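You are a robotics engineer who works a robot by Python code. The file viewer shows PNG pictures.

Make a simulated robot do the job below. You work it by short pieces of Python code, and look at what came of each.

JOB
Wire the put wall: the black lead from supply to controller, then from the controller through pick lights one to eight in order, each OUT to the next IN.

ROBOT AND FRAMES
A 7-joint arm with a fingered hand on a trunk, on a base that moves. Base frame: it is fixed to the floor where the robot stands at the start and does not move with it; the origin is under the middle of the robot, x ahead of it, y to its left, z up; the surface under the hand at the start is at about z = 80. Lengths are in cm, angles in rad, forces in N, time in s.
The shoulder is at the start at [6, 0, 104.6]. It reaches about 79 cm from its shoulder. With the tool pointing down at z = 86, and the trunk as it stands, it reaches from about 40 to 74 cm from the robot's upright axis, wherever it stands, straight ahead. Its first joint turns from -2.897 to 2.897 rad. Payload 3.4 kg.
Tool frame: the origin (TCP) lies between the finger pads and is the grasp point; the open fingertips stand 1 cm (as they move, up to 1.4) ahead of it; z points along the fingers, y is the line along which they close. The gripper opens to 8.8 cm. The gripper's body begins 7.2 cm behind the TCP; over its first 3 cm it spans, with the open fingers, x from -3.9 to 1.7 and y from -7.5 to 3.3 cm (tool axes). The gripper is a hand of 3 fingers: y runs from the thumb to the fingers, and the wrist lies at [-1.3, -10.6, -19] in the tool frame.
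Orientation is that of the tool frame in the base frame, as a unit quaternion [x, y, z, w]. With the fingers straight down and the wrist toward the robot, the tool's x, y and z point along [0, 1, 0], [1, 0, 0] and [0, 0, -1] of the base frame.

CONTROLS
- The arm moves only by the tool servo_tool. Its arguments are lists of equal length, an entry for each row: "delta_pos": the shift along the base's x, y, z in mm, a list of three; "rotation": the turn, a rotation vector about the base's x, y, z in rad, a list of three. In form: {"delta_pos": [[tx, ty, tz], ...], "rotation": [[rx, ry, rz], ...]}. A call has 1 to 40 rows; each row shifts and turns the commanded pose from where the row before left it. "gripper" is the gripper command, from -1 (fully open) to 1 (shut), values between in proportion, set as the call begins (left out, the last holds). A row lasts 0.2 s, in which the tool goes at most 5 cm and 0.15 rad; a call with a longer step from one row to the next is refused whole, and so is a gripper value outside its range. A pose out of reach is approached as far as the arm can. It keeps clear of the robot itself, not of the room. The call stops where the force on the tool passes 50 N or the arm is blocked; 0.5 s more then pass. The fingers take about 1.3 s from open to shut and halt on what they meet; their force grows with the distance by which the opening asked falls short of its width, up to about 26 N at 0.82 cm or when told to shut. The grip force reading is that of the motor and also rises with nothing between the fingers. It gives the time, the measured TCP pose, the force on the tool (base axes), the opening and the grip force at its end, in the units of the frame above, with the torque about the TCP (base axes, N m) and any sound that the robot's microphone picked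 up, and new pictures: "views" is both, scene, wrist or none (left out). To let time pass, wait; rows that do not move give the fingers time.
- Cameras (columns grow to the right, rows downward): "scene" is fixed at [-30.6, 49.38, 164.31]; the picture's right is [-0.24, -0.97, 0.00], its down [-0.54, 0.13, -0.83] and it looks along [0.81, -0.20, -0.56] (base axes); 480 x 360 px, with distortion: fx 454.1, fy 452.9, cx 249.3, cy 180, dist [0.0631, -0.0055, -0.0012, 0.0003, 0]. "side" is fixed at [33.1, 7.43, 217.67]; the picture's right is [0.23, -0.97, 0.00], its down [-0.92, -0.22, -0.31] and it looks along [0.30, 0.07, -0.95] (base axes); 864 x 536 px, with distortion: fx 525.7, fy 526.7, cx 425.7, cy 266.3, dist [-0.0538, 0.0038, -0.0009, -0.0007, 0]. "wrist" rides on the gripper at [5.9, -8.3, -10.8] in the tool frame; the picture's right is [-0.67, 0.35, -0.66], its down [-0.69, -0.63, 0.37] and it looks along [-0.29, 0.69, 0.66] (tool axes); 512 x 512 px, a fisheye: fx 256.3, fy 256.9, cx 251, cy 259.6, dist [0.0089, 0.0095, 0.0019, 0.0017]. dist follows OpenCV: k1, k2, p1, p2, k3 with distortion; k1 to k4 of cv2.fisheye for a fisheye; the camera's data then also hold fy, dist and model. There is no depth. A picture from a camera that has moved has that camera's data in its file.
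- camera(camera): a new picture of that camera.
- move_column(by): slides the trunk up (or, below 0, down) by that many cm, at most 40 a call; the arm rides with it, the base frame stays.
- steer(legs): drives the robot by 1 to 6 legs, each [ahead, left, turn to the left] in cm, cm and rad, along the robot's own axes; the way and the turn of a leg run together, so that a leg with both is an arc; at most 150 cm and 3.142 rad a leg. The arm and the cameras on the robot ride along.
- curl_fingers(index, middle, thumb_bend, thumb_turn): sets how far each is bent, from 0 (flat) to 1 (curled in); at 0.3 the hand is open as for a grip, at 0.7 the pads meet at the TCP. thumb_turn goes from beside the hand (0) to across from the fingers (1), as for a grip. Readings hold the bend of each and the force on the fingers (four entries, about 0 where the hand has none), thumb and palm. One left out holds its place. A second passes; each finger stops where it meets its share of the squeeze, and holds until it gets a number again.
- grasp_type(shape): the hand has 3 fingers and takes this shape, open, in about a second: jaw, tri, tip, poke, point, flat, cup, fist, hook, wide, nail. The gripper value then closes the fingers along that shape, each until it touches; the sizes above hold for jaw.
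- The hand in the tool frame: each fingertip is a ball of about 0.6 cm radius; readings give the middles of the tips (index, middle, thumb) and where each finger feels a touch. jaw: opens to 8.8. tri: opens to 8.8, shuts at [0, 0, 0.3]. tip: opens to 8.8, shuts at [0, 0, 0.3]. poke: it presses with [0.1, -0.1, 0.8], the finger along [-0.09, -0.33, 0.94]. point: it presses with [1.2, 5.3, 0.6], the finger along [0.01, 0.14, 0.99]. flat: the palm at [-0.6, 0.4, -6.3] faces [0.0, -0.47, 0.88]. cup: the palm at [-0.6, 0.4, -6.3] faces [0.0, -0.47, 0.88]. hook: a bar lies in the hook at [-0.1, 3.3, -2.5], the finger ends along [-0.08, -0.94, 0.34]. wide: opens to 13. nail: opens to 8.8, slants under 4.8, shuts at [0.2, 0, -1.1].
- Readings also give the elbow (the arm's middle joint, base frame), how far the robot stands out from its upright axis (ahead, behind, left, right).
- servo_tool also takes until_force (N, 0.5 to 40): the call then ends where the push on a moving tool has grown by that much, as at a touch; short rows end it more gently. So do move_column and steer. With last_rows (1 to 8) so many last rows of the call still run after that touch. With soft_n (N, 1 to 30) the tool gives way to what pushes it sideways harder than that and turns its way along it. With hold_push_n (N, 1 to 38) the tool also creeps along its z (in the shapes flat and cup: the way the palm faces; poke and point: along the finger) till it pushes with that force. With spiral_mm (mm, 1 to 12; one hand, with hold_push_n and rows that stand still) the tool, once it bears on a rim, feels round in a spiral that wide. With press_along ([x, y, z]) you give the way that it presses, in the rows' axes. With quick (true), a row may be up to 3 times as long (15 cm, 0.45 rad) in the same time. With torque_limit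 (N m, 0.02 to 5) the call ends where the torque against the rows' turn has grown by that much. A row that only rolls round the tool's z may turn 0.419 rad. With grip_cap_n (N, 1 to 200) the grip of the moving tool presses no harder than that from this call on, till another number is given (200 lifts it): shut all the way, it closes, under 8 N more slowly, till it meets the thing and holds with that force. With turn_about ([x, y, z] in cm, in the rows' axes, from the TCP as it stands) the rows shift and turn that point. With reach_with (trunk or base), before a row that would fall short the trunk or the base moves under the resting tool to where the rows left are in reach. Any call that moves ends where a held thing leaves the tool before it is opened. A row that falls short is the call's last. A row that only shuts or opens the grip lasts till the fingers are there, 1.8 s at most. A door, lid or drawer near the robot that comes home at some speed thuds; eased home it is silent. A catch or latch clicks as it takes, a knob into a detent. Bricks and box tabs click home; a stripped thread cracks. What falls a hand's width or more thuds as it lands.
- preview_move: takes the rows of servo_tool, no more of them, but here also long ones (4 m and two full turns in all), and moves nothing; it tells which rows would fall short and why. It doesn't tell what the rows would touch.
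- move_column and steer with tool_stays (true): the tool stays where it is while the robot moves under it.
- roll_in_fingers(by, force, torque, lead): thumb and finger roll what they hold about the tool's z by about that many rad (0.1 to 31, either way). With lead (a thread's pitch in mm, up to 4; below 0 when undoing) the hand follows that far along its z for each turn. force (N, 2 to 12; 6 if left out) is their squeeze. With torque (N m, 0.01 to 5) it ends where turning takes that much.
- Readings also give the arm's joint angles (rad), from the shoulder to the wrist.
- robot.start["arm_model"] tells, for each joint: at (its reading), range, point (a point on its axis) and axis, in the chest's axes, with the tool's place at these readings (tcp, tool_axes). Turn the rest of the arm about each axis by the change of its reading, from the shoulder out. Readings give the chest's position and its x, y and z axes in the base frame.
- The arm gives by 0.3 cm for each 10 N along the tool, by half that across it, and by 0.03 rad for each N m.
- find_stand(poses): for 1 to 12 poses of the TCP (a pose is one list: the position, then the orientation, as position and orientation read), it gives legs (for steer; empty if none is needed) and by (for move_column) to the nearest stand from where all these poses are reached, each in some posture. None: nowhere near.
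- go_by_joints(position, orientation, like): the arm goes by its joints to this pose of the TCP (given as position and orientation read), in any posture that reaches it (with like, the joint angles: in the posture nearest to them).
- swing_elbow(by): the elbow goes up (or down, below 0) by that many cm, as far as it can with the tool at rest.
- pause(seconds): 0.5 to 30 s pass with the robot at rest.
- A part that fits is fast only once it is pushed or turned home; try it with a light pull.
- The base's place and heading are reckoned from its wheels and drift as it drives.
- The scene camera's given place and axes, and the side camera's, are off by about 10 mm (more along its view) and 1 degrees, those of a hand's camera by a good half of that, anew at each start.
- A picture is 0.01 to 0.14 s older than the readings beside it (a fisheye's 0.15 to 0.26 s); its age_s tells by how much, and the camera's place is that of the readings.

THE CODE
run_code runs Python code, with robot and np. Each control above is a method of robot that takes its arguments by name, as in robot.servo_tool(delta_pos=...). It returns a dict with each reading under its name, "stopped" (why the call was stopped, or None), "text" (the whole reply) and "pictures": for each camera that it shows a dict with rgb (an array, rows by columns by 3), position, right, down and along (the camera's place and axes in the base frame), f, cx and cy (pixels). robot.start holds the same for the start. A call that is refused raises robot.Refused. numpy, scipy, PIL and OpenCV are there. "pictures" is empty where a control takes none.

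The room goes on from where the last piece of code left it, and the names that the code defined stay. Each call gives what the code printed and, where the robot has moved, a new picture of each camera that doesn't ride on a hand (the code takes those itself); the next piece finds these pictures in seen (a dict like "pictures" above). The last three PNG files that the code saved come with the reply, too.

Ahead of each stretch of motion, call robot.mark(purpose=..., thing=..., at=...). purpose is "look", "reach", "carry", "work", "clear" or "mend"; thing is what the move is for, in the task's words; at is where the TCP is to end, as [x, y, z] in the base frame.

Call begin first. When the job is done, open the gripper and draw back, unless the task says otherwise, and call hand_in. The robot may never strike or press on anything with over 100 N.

Request:
begin()

```text
The code runs in /workdir/runs/start0.
t: 0.0
position: [37.22, -32.25, 97.46]
orientation: [0.707, 0.707, 0.001, -0.001]
contact_force: [0.4, -0.1, -1.0]
moment: [-0.03, 0.03, 0.0]
opening: 8.74
finger_force: 0.0
shape: jaw
bend: [0.3, 0.3, 0.3, 0.97]
finger forces: [0.1, 0.0, 0.0, 0.0, 0.1, 0.0]
fingertips: [[0.47, 4.86, 0.19], [-0.93, 5.05, 0.32], [0.0, -5.02, 0.07]]
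joint angles: [0.984, 0.284, -0.037, 1.792, 0.764, 0.848, -1.477]
elbow: [11.85, -9.16, 128.38]
trunk travel left (down, up): [-51.9, 7.1]
robot x, y, heading: [-0.07, -0.08, -0.005]
stands out: [43.7, 24.5, 23.7, 37.9]
chest position: [0.03, 0.05, 104.63]
chest axes: [[1.0, 0.0, 0.0005], [0.0, 1.0, 0.0], [-0.0005, 0.0, 1.0]]
at 0 s; pictures: scene, side
```

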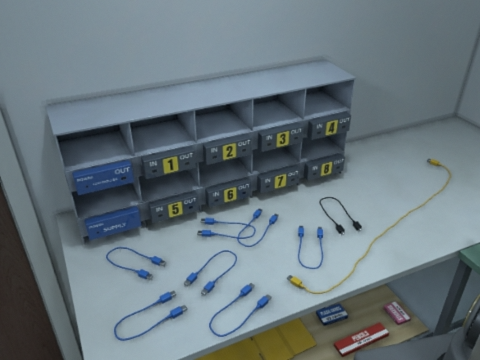

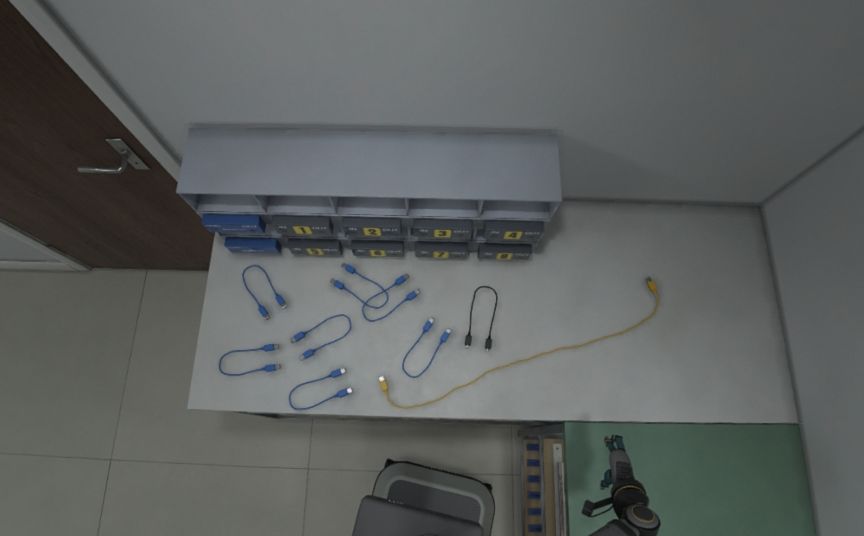

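```python
import cv2, json
from PIL import Image
print(robot.start.keys())
for k,v in robot.start.items():
    if k!='pictures': print(k, v)
for k,p in robot.start['pictures'].items():
    print(k,{a:b for a,b in p.items() if a!='rgb'})
def save(a,name,crop=None,s=1):
    if crop: a=a[crop[1]:crop[3],crop[0]:crop[2]]
    if s!=1: a=cv2.resize(np.ascontiguousarray(a),None,fx=s,fy=s,interpolation=cv2.INTER_CUBIC)
    Image.fromarray(a).save(name)
P=robot.start['pictures']
save(P['scene']['rgb'],'a.png',(40,50,370,260),4)
save(P['side']['rgb'],'b.png',(170,180,570,430),3.5)
w=robot.camera(camera='wrist')
print(w.keys())
save(w['pictures']['wrist']['rgb'],'c.png',None,2)
print({a:b for a,b in w['pictures']['wrist'].items() if a!='rgb'})
```

```text
dict_keys(['stopped', 'text', 't', 'position', 'orientation', 'contact_force', 'moment', 'opening', 'finger_force', 'shape', 'bend', 'finger forces', 'fingertips', 'joint angles', 'elbow', 'trunk travel left (down, up)', 'robot x, y, heading', 'stands out', 'chest position', 'chest axes', 'pictures', 'arm_model'])
stopped None
text t: 0.0
position: [37.22, -32.25, 97.46]
orientation: [0.707, 0.707, 0.001, -0.001]
contact_force: [0.4, -0.1, -1.0]
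moment: [-0.03, 0.03, 0.0]
opening: 8.74
finger_force: 0.0
shape: jaw
bend: [0.3, 0.3, 0.3, 0.97]
finger forces: [0.1, 0.0, 0.0, 0.0, 0.1, 0.0]
fingertips: [[0.47, 4.86, 0.19], [-0.93, 5.05, 0.32], [0.0, -5.02, 0.07]]
joint angles: [0.984, 0.284, -0.037, 1.792, 0.764, 0.848, -1.477]
elbow: [11.85, -9.16, 128.38]
trunk travel left (down, up): [-51.9, 7.1]
robot x, y, heading: [-0.07, -0.08, -0.005]
stands out: [43.7, 24.5, 23.7, 37.9]
chest position: [0.03, 0.05, 104.63]
chest axes: [[1.0, 0.0, 0.0005], [0.0, 1.0, 0.0], [-0.0005, 0.0, 1.0]]
t 0.0
position [37.22, -32.25, 97.46]
orientation [0.707, 0.707, 0.001, -0.001]
contact_force [0.4, -0.1, -1.0]
moment [-0.03, 0.03, 0.0]
opening 8.74
finger_force 0.0
shape jaw
bend [0.3, 0.3, 0.3, 0.97]
finger forces [0.1, 0.0, 0.0, 0.0, 0.1, 0.0]
fingertips [[0.47, 4.86, 0.19], [-0.93, 5.05, 0.32], [0.0, -5.02, 0.07]]
joint angles [0.984, 0.284, -0.037, 1.792, 0.764, 0.848, -1.477]
elbow [11.85, -9.16, 128.38]
trunk travel left (down, up) [-51.9, 7.1]
robot x, y, heading [-0.07, -0.08, -0.005]
stands out [43.7, 24.5, 23.7, 37.9]
chest position [0.03, 0.05, 104.63]
chest axes [[1.0, 0.0, 0.0005], [0.0, 1.0, 0.0], [-0.0005, 0.0, 1.0]]
arm_model {'at': [0.98454, 0.28536, -0.03648, 1.7921, 0.76498, 0.84875, -1.47568], 'range': [[-2.86234, 2.86234], [-1.46608, 2.05949], [-2.56563, 2.56563], [0.03491, 2.56563], [-2.86234, 2.86234], [-2.00713, 2.00713], [-3.00197, 3.00197]], 'point': [[6.05, 0.0, -15.32], [6.05, 0.0, 0.03], [7.27, -1.83, 7.53], [11.83, -8.91, 24.05], [17.24, -17.74, 22.22], [26.82, -33.53, 11.97], [31.02, -33.53, 6.38]], 'axis': [[-0.0005, 0.0, -1.0], [0.8331, 0.5532, -0.0004], [0.1562, -0.2345, 0.9595], [0.8518, 0.5237, -0.0107], [0.4535, -0.7476, -0.4853], [0.796, 0.0949, 0.5978], [0.6005, -0.0008, -0.7996]], 'slides': [False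, False, False, False, False, False, False], 'tcp': [37.38, -32.28, -7.03], 'tool_axes': [[0.0006, 1.0, -0.0006], [1.0, -0.0006, -0.0016], [-0.0016, -0.0006, -1.0]]}
scene {'position': array([-30.6 ,  49.38, 164.31]), 'right': array([-0.2361, -0.9717,  0.    ]), 'down': array([-0.5441,  0.1322, -0.8286]), 'along': array([ 0.8051, -0.1956, -0.5599]), 'f': 454.1, 'cx': 249.3, 'cy': 180.0, 'fy': 452.9, 'dist': array([ 0.0631, -0.0055, -0.0012,  0.0003,  0.    ]), 'model': 'radial', 'age_s': 0.088}
wrist {'position': array([ 28.94, -26.37, 108.21]), 'right': array([ 0.3485, -0.6695,  0.656 ]), 'down': array([-0.6303, -0.6854, -0.3647]), 'along': array([ 0.6937, -0.2863, -0.6609]), 'f': 256.3, 'cx': 251.0, 'cy': 259.6, 'fy': 256.9, 'dist': array([0.0089, 0.0095, 0.0019, 0.0017]), 'model': 'fisheye', 'age_s': 0.22}
side {'position': array([ 33.1 ,   7.43, 217.67]), 'right': array([ 0.2308, -0.973 ,  0.    ]), 'down': array([-0.924 , -0.2192, -0.3133]), 'along': array([ 0.3048,  0.0723, -0.9497]), 'f': 525.7, 'cx': 425.7, 'cy': 266.3, 'fy': 526.7, 'dist': array([-0.0538,  0.0038, -0.0009, -0.0007,  0.    ]), 'model': 'radial', 'age_s': 0.063}
dict_keys(['stopped', 'text', 'taken', 'pictures'])
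{'position': array([ 28.94, -26.37, 108.21]), 'right': array([ 0.3485, -0.6695,  0.656 ]), 'down': array([-0.6303, -0.6854, -0.3647]), 'along': array([ 0.6937, -0.2863, -0.6609]), 'f': 256.3, 'cx': 251.0, 'cy': 259.6, 'fy': 256.9, 'dist': array([0.0089, 0.0095, 0.0019, 0.0017]), 'model': 'fisheye', 'age_s': 0.22}
at 0 s; pictures: a.png, b.png, c.png
```

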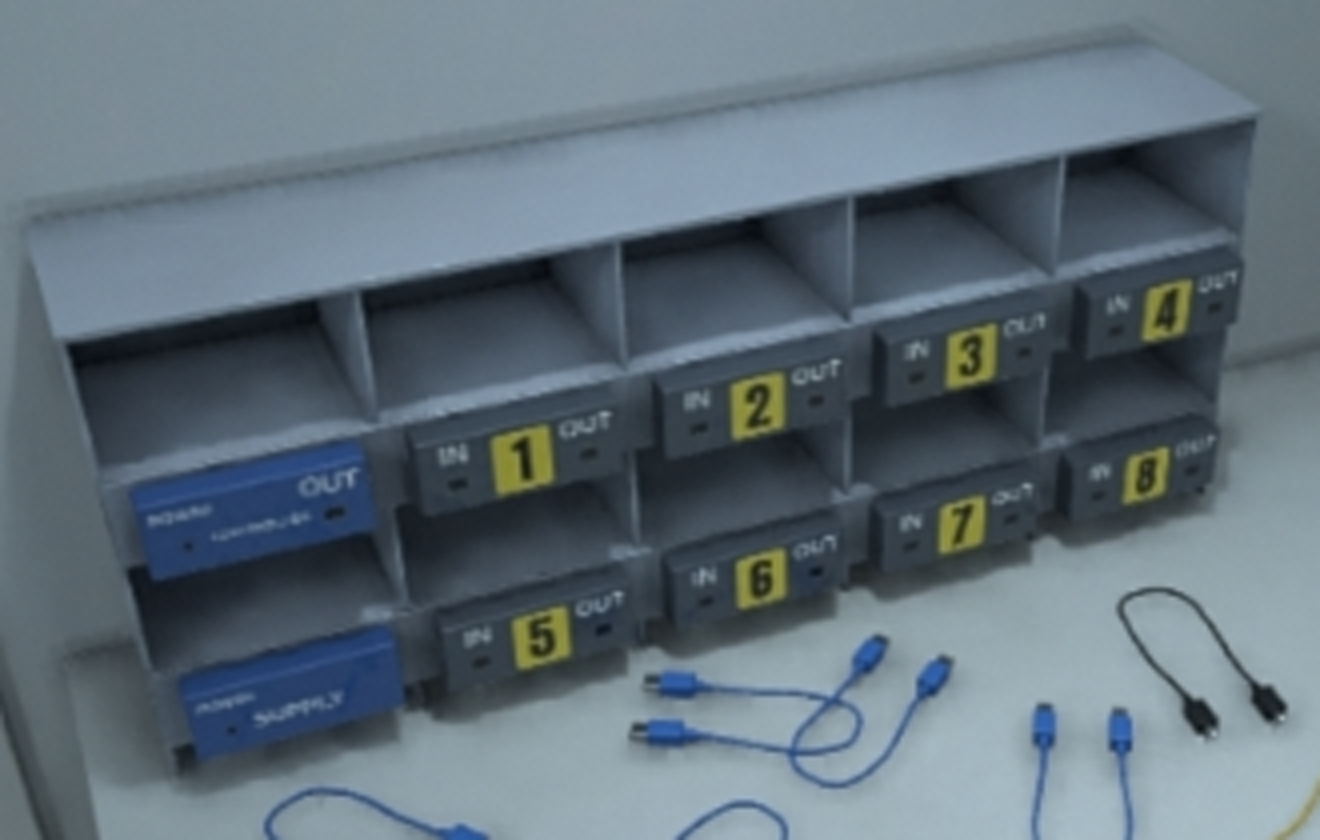

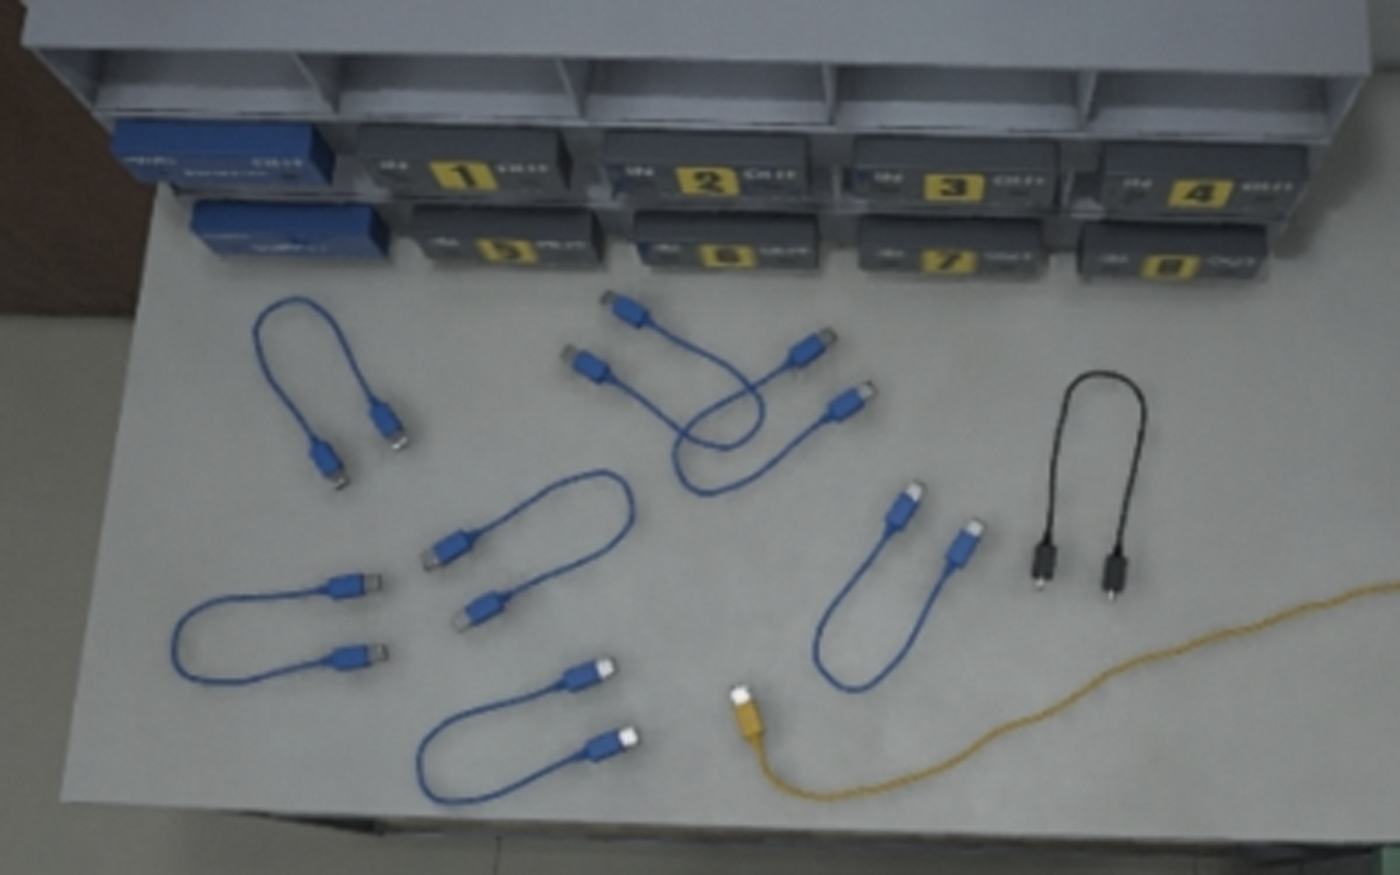

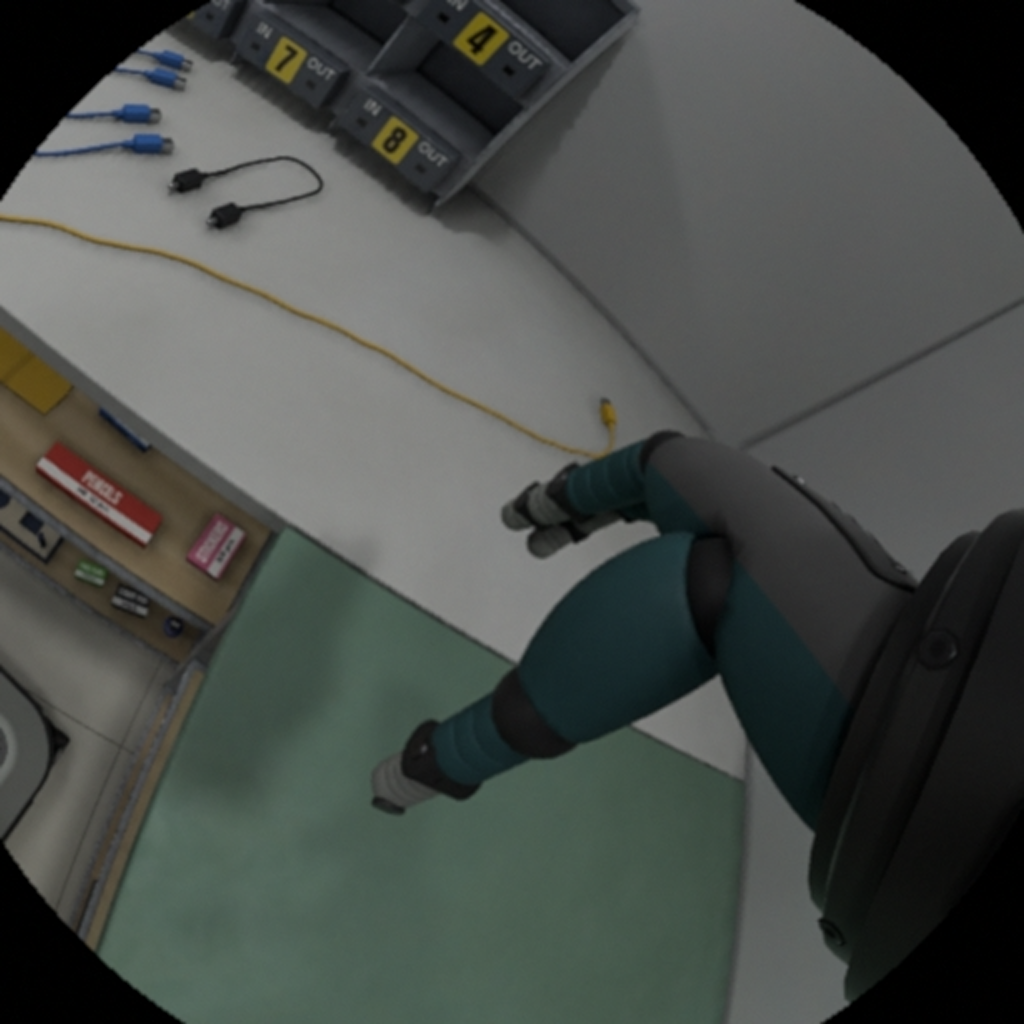

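```python
from scipy.spatial.transform import Rotation as Rot
from scipy.optimize import least_squares
np.set_printoptions(precision=3,suppress=True,linewidth=160)
def KD(c):
    return np.array([[c['f'],0,c['cx']],[0,c['fy'],c['cy']],[0,0,1.]]), np.array(c['dist'],float)
def Rc(c):
    M=np.array([c['right'],c['down'],c['along']],float).T
    u,s,vt=np.linalg.svd(M); return u@vt
def proj(c,X):
    X=np.atleast_2d(np.array(X,float)); Xc=(X-c['position'])@Rc(c)
    K,D=KD(c)
    if c['model']=='fisheye':
        r=np.hypot(Xc[:,0],Xc[:,1]); th=np.arctan2(r,Xc[:,2])
        td=th*(1+D[0]*th**2+D[1]*th**4+D[2]*th**6+D[3]*th**8)
        s=td/np.maximum(r,1e-12)
        return np.stack([K[0,0]*Xc[:,0]*s+K[0,2],K[1,1]*Xc[:,1]*s+K[1,2]],1)
    x=Xc[:,0]/Xc[:,2]; y=Xc[:,1]/Xc[:,2]; r2=x*x+y*y
    k=1+D[0]*r2+D[1]*r2**2+D[4]*r2**3
    xd=x*k+2*D[2]*x*y+D[3]*(r2+2*x*x); yd=y*k+D[2]*(r2+2*y*y)+2*D[3]*x*y
    return np.stack([K[0,0]*xd+K[0,2],K[1,1]*yd+K[1,2]],1)
def ray(c,uv):
    uv=np.atleast_2d(np.array(uv,float)); K,D=KD(c)
    if c['model']=='fisheye':
        x=(uv[:,0]-K[0,2])/K[0,0]; y=(uv[:,1]-K[1,2])/K[1,1]; td=np.hypot(x,y); th=td.copy()
        for i in range(20):
            f=th*(1+D[0]*th**2+D[1]*th**4+D[2]*th**6+D[3]*th**8)-td
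            df=1+3*D[0]*th**2+5*D[1]*th**4+7*D[2]*th**6+9*D[3]*th**8
            th-=f/df
        s=np.sin(th)/np.maximum(td,1e-12); d=np.stack([x*s,y*s,np.cos(th)],1)
    else:
        p=cv2.undistortPoints(uv.reshape(-1,1,2),K,D).reshape(-1,2); d=np.c_[p,np.ones(len(p))]
    d=d@Rc(c).T
    return d/np.linalg.norm(d,axis=1,keepdims=True)
def onz(c,uv,z):
    d=ray(c,uv); return c['position']+d*((z-c['position'][2])/d[:,2])[:,None]
def tri(obs):
    A=np.zeros((3,3)); b=np.zeros(3)
    for c,uv in obs:
        d=ray(c,uv)[0]; M=np.eye(3)-np.outer(d,d); A+=M; b+=M@c['position']
    X=np.linalg.solve(A,b)
    return X,[float(np.linalg.norm(proj(c,X)[0]-np.array(uv))) for c,uv in obs]
def grab(name,n=6):
    ims=[]
    for i in range(n):
        p=robot.camera(camera=name)['pictures'][name]; ims.append(p['rgb'].astype(np.float32))
    p=dict(p); p['rgb']=np.clip(np.mean(ims,0)+.5,0,255).astype(np.uint8); p['flt']=np.mean(ims,0); p['sd']=np.std(ims,0).mean()
    return p
S0=grab('scene',12); D0=grab('side',12); W0=grab('wrist',8)
print(S0['sd'],D0['sd'],W0['sd'])
def zoom(a,crop,s,name=None,grid=10,gain=1.0,pts=None):
    x0,y0,x1,y1=crop
    b=cv2.resize(np.ascontiguousarray(a[y0:y1,x0:x1]).astype(np.float32),None,fx=s,fy=s,interpolation=cv2.INTER_CUBIC)
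    b=np.clip(b*gain,0,255).astype(np.uint8)
    if grid:
        for x in range((x0+grid-1)//grid*grid,x1,grid):
            X=int((x-x0+.5)*s); cv2.line(b,(X,0),(X,6),(255,255,0),1)
            if x%(2*grid)==0: cv2.putText(b,str(x),(X-12,18),0,0.4,(255,255,0),1)
        for y in range((y0+grid-1)//grid*grid,y1,grid):
            Y=int((y-y0+.5)*s); cv2.line(b,(0,Y),(6,Y),(255,255,0),1)
            if y%(2*grid)==0: cv2.putText(b,str(y),(8,Y+4),0,0.4,(255,255,0),1)
    if pts is not None:
        for u,v in pts: cv2.drawMarker(b,(int(round((u-x0+.5)*s-.5)),int(round((v-y0+.5)*s-.5))),(255,0,0),cv2.MARKER_CROSS,7,1)
    if name: Image.fromarray(b).save(name)
    return b
zoom(S0['flt'],(50,100,360,260),5,'a.png',gain=1.5)
zoom(D0['flt'],(190,200,550,430),4,'b.png',gain=1.4)
zoom(S0['flt'],(90,150,470,350),4,'c.png',gain=1.3)
```

```text
0.74737906 0.7163971 3.067768
at 0 s; pictures: a.png, b.png, c.png
```

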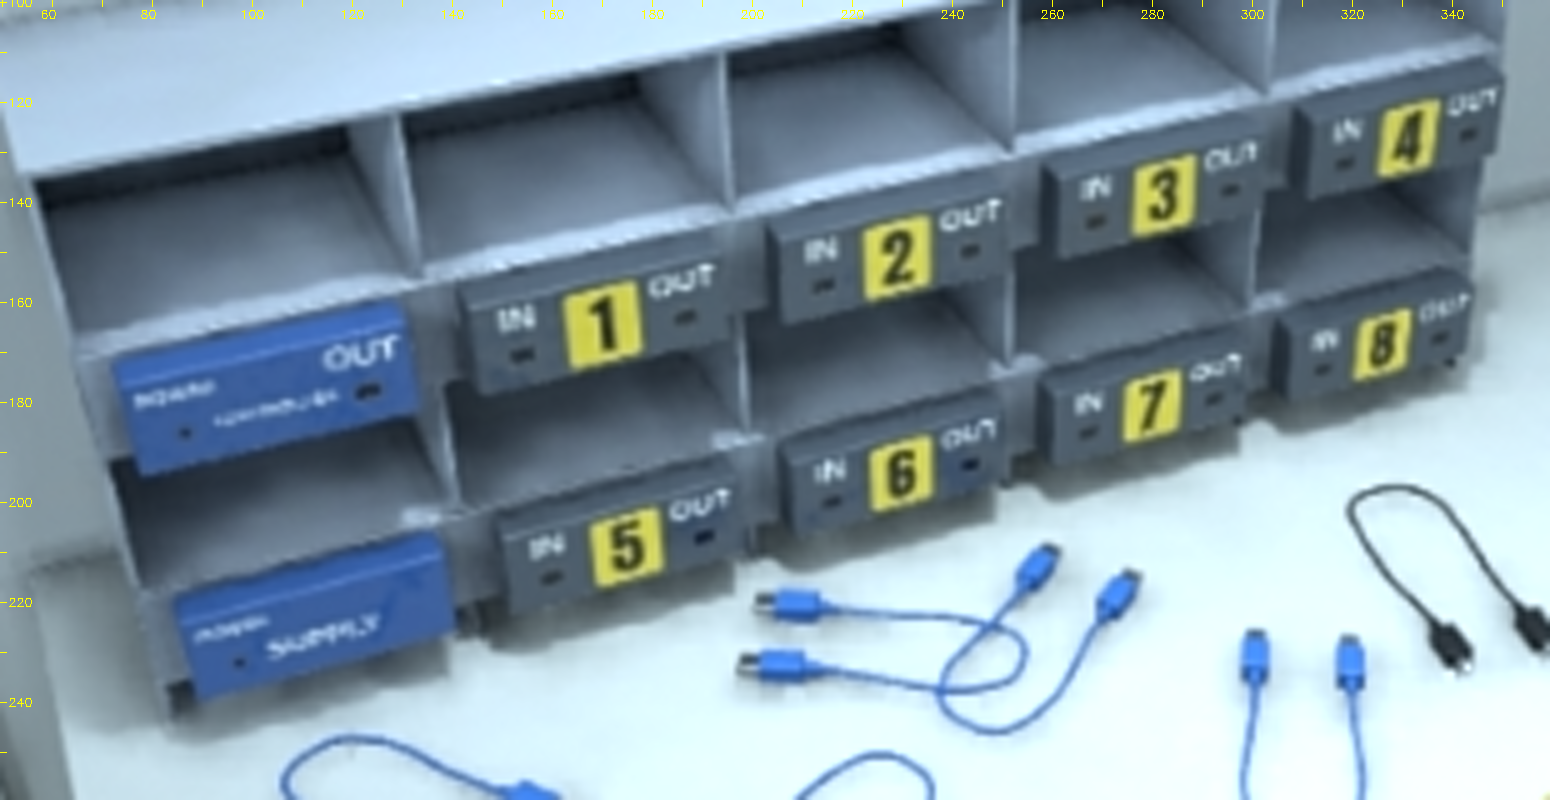

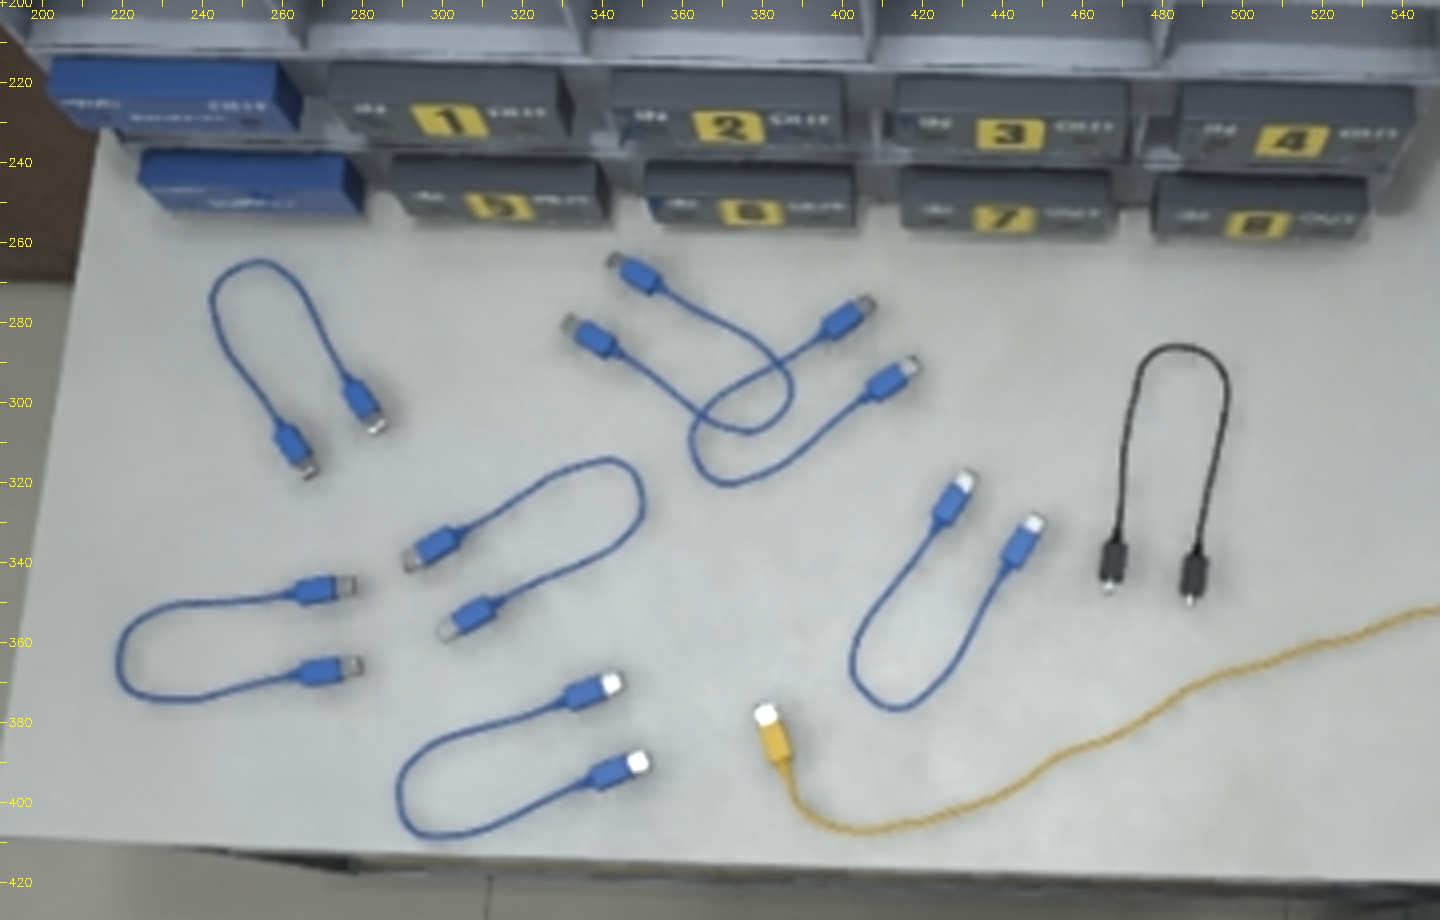

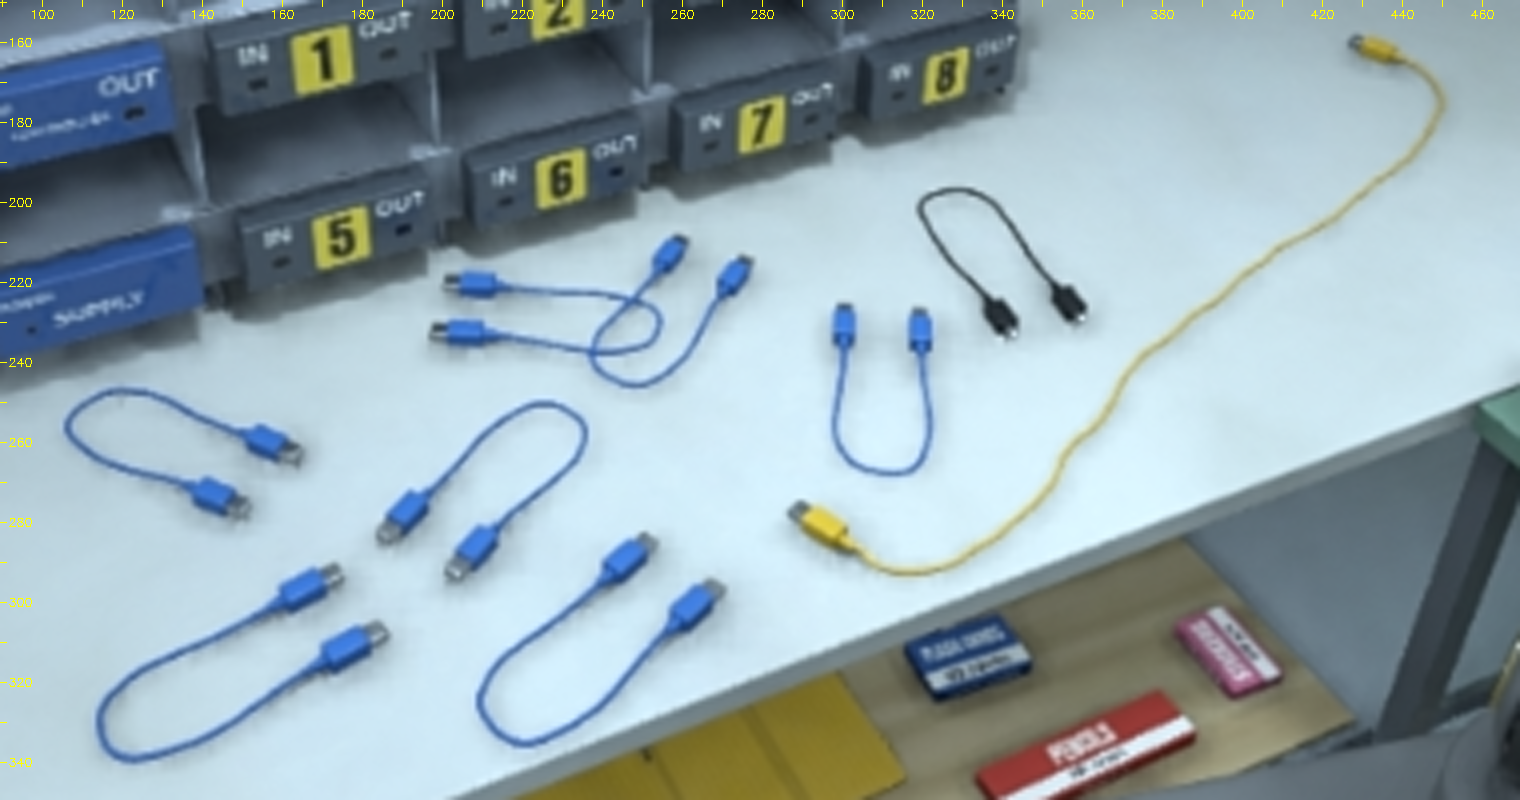

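```python
def blobs(p,kind,minA=12,op=3):
    a=p['flt']; r,g,b=a[...,0],a[...,1],a[...,2]
    if kind=='blue': m=(b-r>55)&(b-g>25)
    if kind=='yellow': m=((r+g)/2-b>28)
    if kind=='black': m=(a.mean(2)<75)
    m=m.astype(np.uint8)
    if op: m=cv2.morphologyEx(m,cv2.MORPH_OPEN,np.ones((op,op),np.uint8))
    n,l,st,ce=cv2.connectedComponentsWithStats(m)
    return [(tuple(ce[i].round(1).tolist()),int(st[i,4])) for i in range(1,n) if st[i,4]>=minA]
for p,n in((S0,'S'),(D0,'D'),(W0,'W')):
    print(n,'blue',blobs(p,'blue',12,4)); print(n,'yel',blobs(p,'yellow',8,0))
zoom(W0['flt'],(40,0,330,240),5,'a.png',gain=1.5)
zoom(D0['flt'],(170,100,700,440),2.8,'b.png',gain=1.4,grid=20)
```

```text
S blue [((101.0, 177.2), 966), ((129.7, 177.2), 53), ((114.2, 222.5), 913), ((257.1, 214.6), 46), ((273.4, 220.0), 55), ((210.4, 221.5), 57), ((301.5, 232.4), 54), ((207.4, 233.5), 57), ((320.5, 233.8), 51), ((156.5, 260.5), 64), ((143.1, 273.8), 75), ((192.7, 277.1), 72), ((210.3, 286.1), 77), ((245.9, 290.9), 88), ((165.7, 297.8), 93), ((262.7, 302.4), 92), ((176.2, 312.7), 99)]
S yel [((331.2, 127.1), 125), ((282.3, 138.8), 164), ((229.0, 151.0), 175), ((170.2, 164.6), 208), ((434.5, 162.0), 43), ((326.0, 168.4), 104), ((280.0, 180.7), 132), ((230.0, 194.0), 136), ((175.0, 209.0), 162), ((342.6, 279.6), 30), ((297.3, 282.3), 105), ((316.9, 292.2), 9), ((268.9, 344.3), 2557), ((374.8, 328.1), 111), ((343.8, 342.0), 129)]
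D blue [((235.2, 220.9), 206), ((350.9, 269.5), 33), ((401.1, 280.5), 33), ((339.9, 285.5), 33), ((411.9, 296.4), 34), ((280.0, 300.0), 23), ((263.1, 311.4), 27), ((428.0, 326.5), 26), ((300.0, 336.5), 34), ((445.5, 337.0), 34), ((269.1, 348.0), 42), ((309.6, 353.6), 38), ((270.5, 368.4), 41), ((336.0, 374.0), 31), ((342.9, 393.9), 31)]
D yel [((297.8, 229.5), 53), ((306.9, 229.7), 43), ((371.9, 231.0), 91), ((437.4, 233.1), 49), ((447.6, 233.0), 37), ((507.7, 235.1), 47), ((518.1, 234.7), 35), ((309.8, 251.0), 24), ((319.3, 251.5), 24), ((372.5, 252.6), 26), ((382.0, 253.0), 23), ((436.3, 254.1), 29), ((444.7, 254.9), 28), ((498.9, 255.6), 20), ((508.9, 255.9), 21), ((652.8, 288.5), 98), ((581.0, 344.9), 16), ((448.1, 382.8), 351)]
W blue [((85.9, 29.1), 31), ((82.1, 38.4), 45), ((68.5, 56.4), 70), ((74.0, 71.1), 83)]
W yel [((239.8, 18.9), 389), ((142.5, 29.7), 292), ((196.9, 69.7), 279), ((134.8, 153.8), 834), ((14.7, 187.9), 851), ((304.0, 207.9), 87), ((6.1, 224.8), 271), ((51.4, 242.5), 497), ((300.6, 225.8), 27), ((14.8, 243.4), 20), ((79.9, 286.0), 469)]
at 0 s; pictures: a.png, b.png
```

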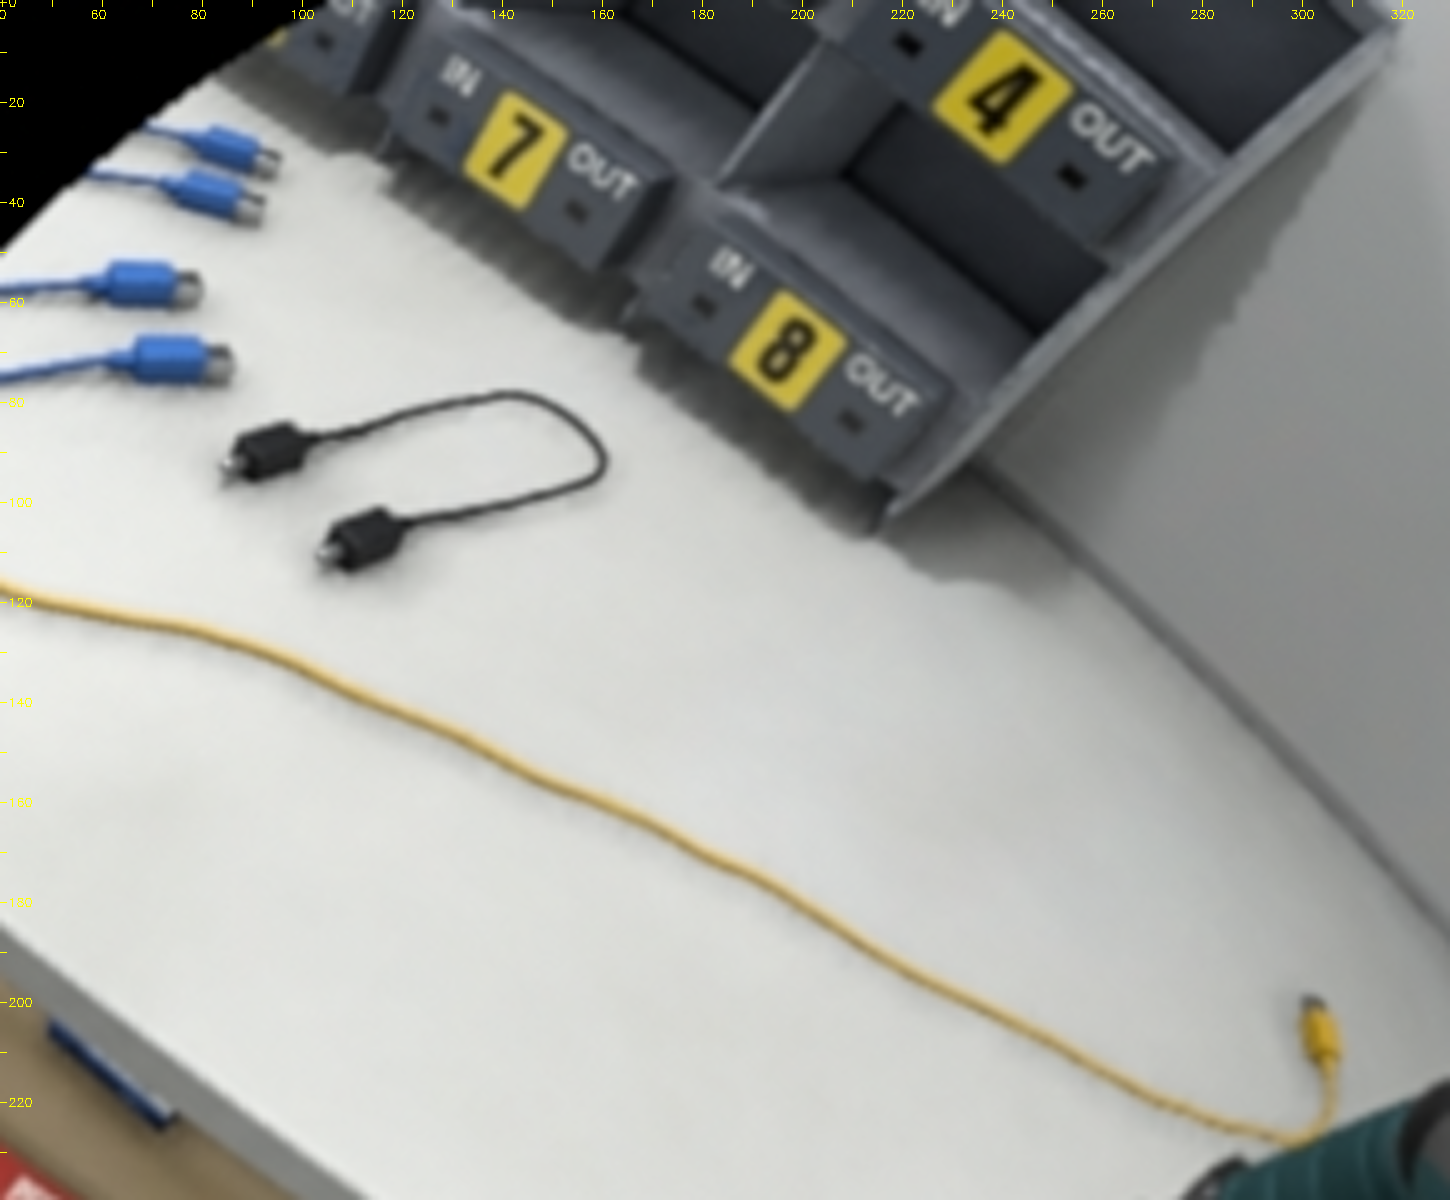

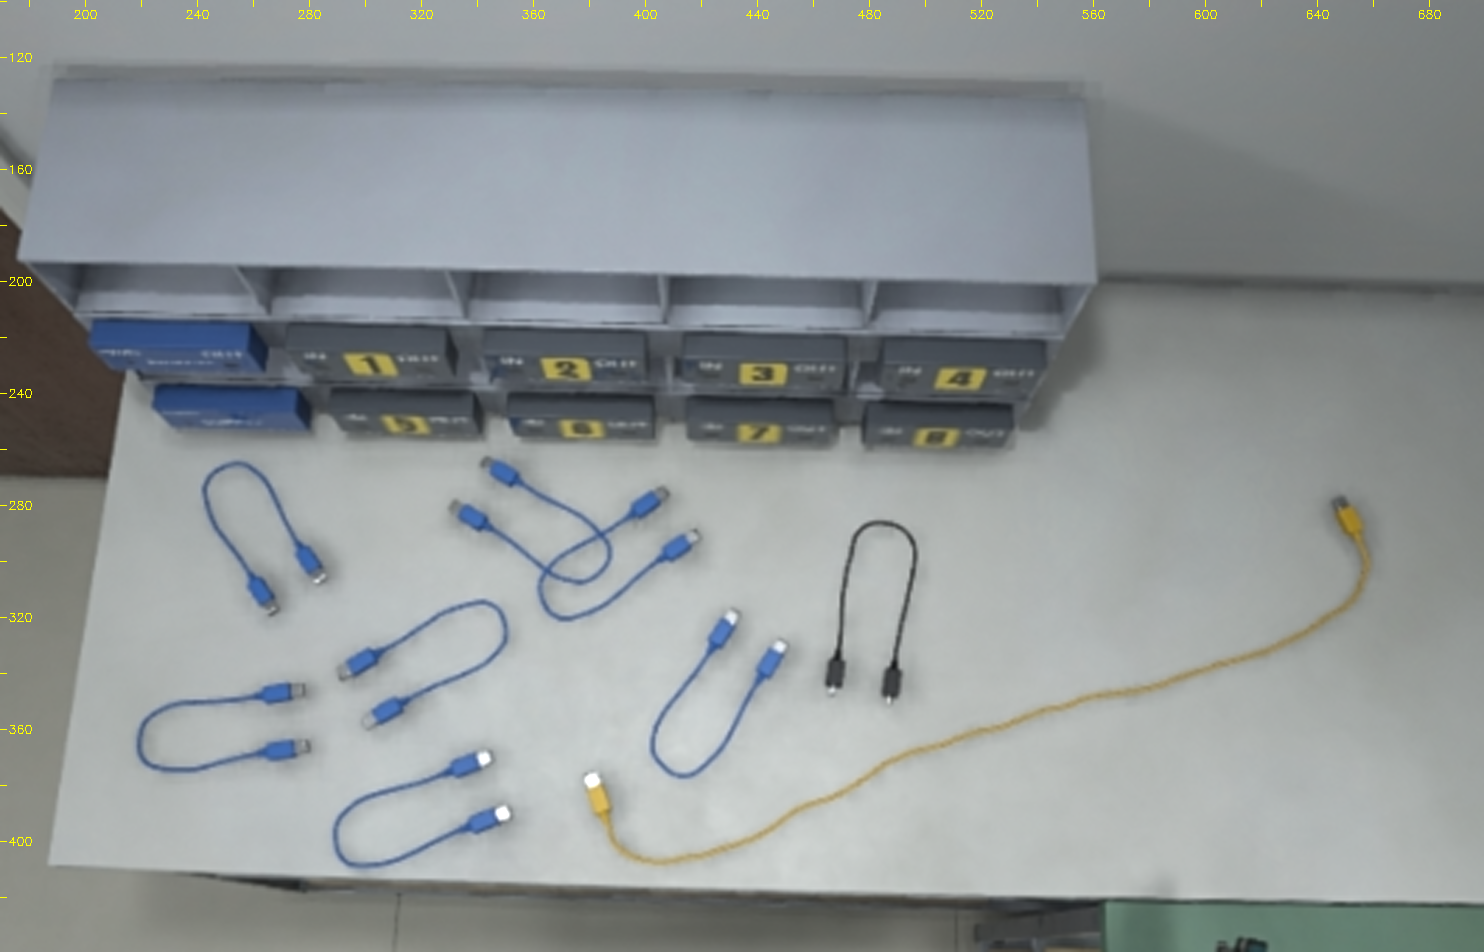

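```python
def hullc(p,c,r=14):
    a=p['flt']; x,y=int(round(c[0])),int(round(c[1]))
    x0,y0=max(0,x-r),max(0,y-r)
    sub=cv2.resize(a[y0:y+r+1,x0:x+r+1].astype(np.float32),None,fx=8,fy=8,interpolation=cv2.INTER_CUBIC)
    v=(sub[...,0]+sub[...,1])/2-sub[...,2]
    m=(v>0.5*(np.percentile(v,98)+np.percentile(v,30))).astype(np.uint8)
    pts=cv2.findNonZero(m); h=cv2.convexHull(pts); M=cv2.moments(h)
    return ((M['m10']/M['m00']+.5)/8-.5+x0,(M['m01']/M['m00']+.5)/8-.5+y0)
labS={1:(170.2,164.6),2:(229,151),3:(282.3,138.8),4:(331.2,127.1),5:(175,209),6:(230,194),7:(280,180.7),8:(326,168.4)}
labD={1:(302,229.6),2:(371.9,231),3:(442,233),4:(512.5,235),5:(314.5,251.2),6:(377,252.8),7:(440.5,254.5),8:(503.5,255.7)}
labW={4:(239.8,18.9),7:(142.5,29.7),8:(196.9,69.7)}
OBS={}
for k in labS:
    o={'S':hullc(S0,labS[k]),'D':hullc(D0,labD[k],12)}
    if k in labW: o['W']=hullc(W0,labW[k],18)
    OBS['L%d'%k]=o
pl={'a1':((210,221.2),(349.7,268.6)),'a2':((206.5,233.2),(338.5,284.6)),'b1':((256.7,213.6),(400.4,279.7)),'b2':((273,219),(411.3,295.4)),
'c1':((300.7,231.5),(427.4,325.6)),'c2':((319.7,232.7),(444.5,336.3)),'d1':((155.5,260),(279.6,299.6)),'d2':((142.6,273.3),(262.6,310.7)),
'e1':((191.5,277),(299,336)),'e2':((209,286),(308.5,353.3)),'f1':((165.8,296.8),(268.6,347.3)),'f2':((176,311.7),(269.8,367.5)),
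'g1':((246,289.5),(336,372.8)),'g2':((262.7,301.2),(342.3,392.7)),'k1':((339.3,228.7),(467.8,340.3)),'k2':((356.3,225.2),(487.9,343.3)),
'y1':((295.3,280.8),(383.3,385.3)),'y2':((433.7,161.6),(651.8,285.3))}
for k,(s,d) in pl.items(): OBS[k]={'S':s,'D':d}
for k,w in {'b1':(85.7,29),'b2':(81.5,38.2),'c1':(67.7,56.2),'c2':(73.5,71.1),'k1':(93.3,89.7),'k2':(112.5,107.3),'y2':(303.4,206.3)}.items(): OBS[k]['W']=w
CAM={'S':S0,'D':D0,'W':W0}
for k,o in OBS.items():
    X,e=tri([(CAM[c],uv) for c,uv in o.items()]); print(k,X,np.round(e,1))
print('table',onz(D0,[(187,408),(565,422),(799,424),(565,203),(762,206)],80))
```

```text
L1 [ 72.196  46.342 101.548] [2.9 3.2]
L2 [ 75.631  30.071 101.434] [2.9 3.3]
L3 [ 79.11   13.705 101.219] [2.7 3.2]
L4 [ 82.924  -2.779 100.571] [2.7 3.2 1.1]
L5 [72.102 46.358 86.887] [2.3 2.5]
L6 [75.51  30.092 86.782] [2.2 2.5]
L7 [79.399 13.657 85.843] [2.3 2.9 1.3]
L8 [82.835 -2.769 85.776] [2.1 2.6 1.2]
a1 [71.021 37.056 81.582] [2.7 2.8]
a2 [65.993 38.817 81.593] [2.5 2.6]
b1 [71.548 22.947 80.818] [2.1 2.6 1.2]
b2 [67.94  18.997 80.818] [2.2 2.7 1.4]
c1 [60.884 12.937 80.768] [2.2 2.6 1.4]
c2 [59.127  7.94  80.8  ] [2.1 2.6 1.4]
d1 [58.356 53.094 81.828] [2.1 2.1]
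d2 [54.386 56.527 81.855] [2.4 2.2]
e1 [50.132 44.978 81.962] [2.5 2.3]
e2 [46.395 41.271 81.759] [2.5 2.4]
f1 [45.409 51.716 81.939] [3.  2.7]
f2 [40.526 49.826 81.856] [3.  2.6]
g1 [43.223 32.904 81.758] [2.8 2.6]
g2 [38.787 29.963 81.815] [2.8 2.6]
k1 [59.52   1.839 80.702] [1.9 2.2 1.4]
k2 [59.92  -3.473 80.642] [2.  2.3 1.5]
y1 [43.045 20.461 81.737] [2.2 2.1]
y2 [ 85.931 -44.197  80.327] [1.6 1.6 1. ]
table [[ 25.9    68.691  80.   ]
 [ 45.068 -26.03   80.   ]
 [ 57.768 -86.16   80.   ]
 [105.235 -16.78   80.   ]
 [118.161 -73.995  80.   ]]
at 0 s; pictures: none, as the robot has not moved
```

```python
def adj(c,p):
    c=dict(c); R=Rot.from_rotvec(p[3:6]).as_matrix()@Rc(c)
    c['position']=c['position']+p[:3]; c['right'],c['down'],c['along']=R.T; return c
pk=list(pl)
def unpack(x):
    cams={n:adj(CAM[n],x[6*i:6*i+6]) for i,n in enumerate('SDW')}
    ang,n0,u1,pit,zu,zl,zp=x[18:25]
    N=np.array([np.cos(ang),np.sin(ang),0]);U=np.array([-np.sin(ang),np.cos(ang),0])
    X={}
    for k in range(1,9): X['L%d'%k]=N*n0+U*(u1-pit*((k-1)%4))+np.array([0,0,zu if k<5 else zl])
    for i,k in enumerate(pk): X[k]=np.r_[x[25+2*i:27+2*i],zp]
    return cams,X
def res(x):
    cams,X=unpack(x); r=[]
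    for k,o in OBS.items():
        for c,uv in o.items(): r+=list((proj(cams[c],X[k])[0]-uv)/(0.3 if k[0]=='L' else 0.5))
    for i,s in enumerate((1,1,.5)): r+=list(x[6*i:6*i+3]/(0.7*s))+list(x[6*i+3:6*i+6]/(0.012*s))
    return np.array(r)
x0=np.r_[np.zeros(18),0.2,80,31,16.7,101,86,81,np.concatenate([tri([(CAM[c],uv) for c,uv in OBS[k].items()])[0][:2] for k in pk])]
sol=least_squares(res,x0); print(sol.cost,len(sol.fun)); print(sol.x[:18].reshape(3,6)); print(sol.x[18:25])
cov=np.linalg.inv(sol.jac.T@sol.jac); print(np.sqrt(np.diag(cov))[18:25])
CC,XX=unpack(sol.x)
ANG=sol.x[18]
def Wm(a): return np.array([[np.cos(a),-np.sin(a),0],[np.sin(a),np.cos(a),0],[0,0,1]])
RW=Wm(ANG)
for k in XX: print(k,XX[k],XX[k]@RW)
print('table',onz(CC['D'],[(187,408),(565,422),(799,424),(565,203),(762,206)],sol.x[24]-.6)@RW)
for z in (3,15,30): print(z,onz(CC['D'],[(388,460),(494,487),(440,471)],z))
zoom(D0['flt'],(220,390,700,536),3,'a.png',gain=2,grid=20)
zoom(W0['flt'],(0,140,260,500),3.5,'b.png',gain=2,grid=20)
```

```text
9.89598555239596 142
[[-0.211  1.1    0.163 -0.005  0.003  0.002]
 [-0.407 -0.94  -0.681  0.003 -0.004 -0.   ]
 [ 0.154 -0.04   0.129 -0.003 -0.002  0.002]]
[  0.206  80.731  30.821  16.818 100.505  85.619  80.472]
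[0.005 0.473 0.443 0.094 0.414 0.473 0.469]
L1 [ 72.711  46.696 100.505] [ 80.731  30.821 100.505]
L2 [ 76.154  30.234 100.505] [ 80.731  14.003 100.505]
L3 [ 79.597  13.772 100.505] [ 80.731  -2.816 100.505]
L4 [ 83.04   -2.69  100.505] [ 80.731 -19.634 100.505]
L5 [72.711 46.696 85.619] [80.731 30.821 85.619]
L6 [76.154 30.234 85.619] [80.731 14.003 85.619]
L7 [79.597 13.772 85.619] [80.731 -2.816 85.619]
L8 [83.04  -2.69  85.619] [ 80.731 -19.634  85.619]
a1 [71.551 37.27  80.472] [77.666 21.833 80.472]
a2 [66.484 39.035 80.472] [73.068 24.597 80.472]
b1 [71.772 23.09  80.472] [74.979  7.907 80.472]
b2 [68.166 19.123 80.472] [70.637  4.763 80.472]
c1 [61.092 13.027 80.472] [62.465  0.243 80.472]
c2 [59.369  8.021 80.472] [59.754 -4.304 80.472]
d1 [58.848 53.483 80.472] [68.551 40.302 80.472]
d2 [54.844 56.954 80.472] [65.342 44.52  80.472]
e1 [50.646 45.268 80.472] [58.84  33.94  80.472]
e2 [46.806 41.487 80.472] [54.308 31.026 80.472]
f1 [45.839 52.072 80.472] [55.528 41.584 80.472]
f2 [40.886 50.138 80.472] [50.284 40.705 80.472]
g1 [43.64  33.012 80.472] [49.475 23.378 80.472]
g2 [39.2   30.023 80.472] [44.516 21.361 80.472]
k1 [59.727  1.882 80.472] [ 58.847 -10.386  80.472]
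k2 [60.113 -3.451 80.472] [ 58.133 -15.685  80.472]
y1 [43.501 20.428 80.472] [46.762 11.09  80.472]
y2 [ 85.995 -44.085  80.472] [ 75.148 -60.757  80.472]
table [[ 39.369  61.167  79.872]
 [ 38.732 -35.134  79.872]
 [ 38.846 -96.246  79.872]
 [ 99.371 -38.453  79.872]
 [100.255 -96.878  79.872]]
3 [[ 22.509  19.357   3.   ]
 [ 22.277 -22.31    3.   ]
 [ 23.231  -1.019   3.   ]]
15 [[ 23.08   18.635  15.   ]
 [ 22.861 -20.695  15.   ]
 [ 23.762  -0.598  15.   ]]
30 [[ 23.794  17.733  30.   ]
 [ 23.591 -18.676  30.   ]
 [ 24.425  -0.072  30.   ]]
at 0 s; pictures: a.png, b.png
```

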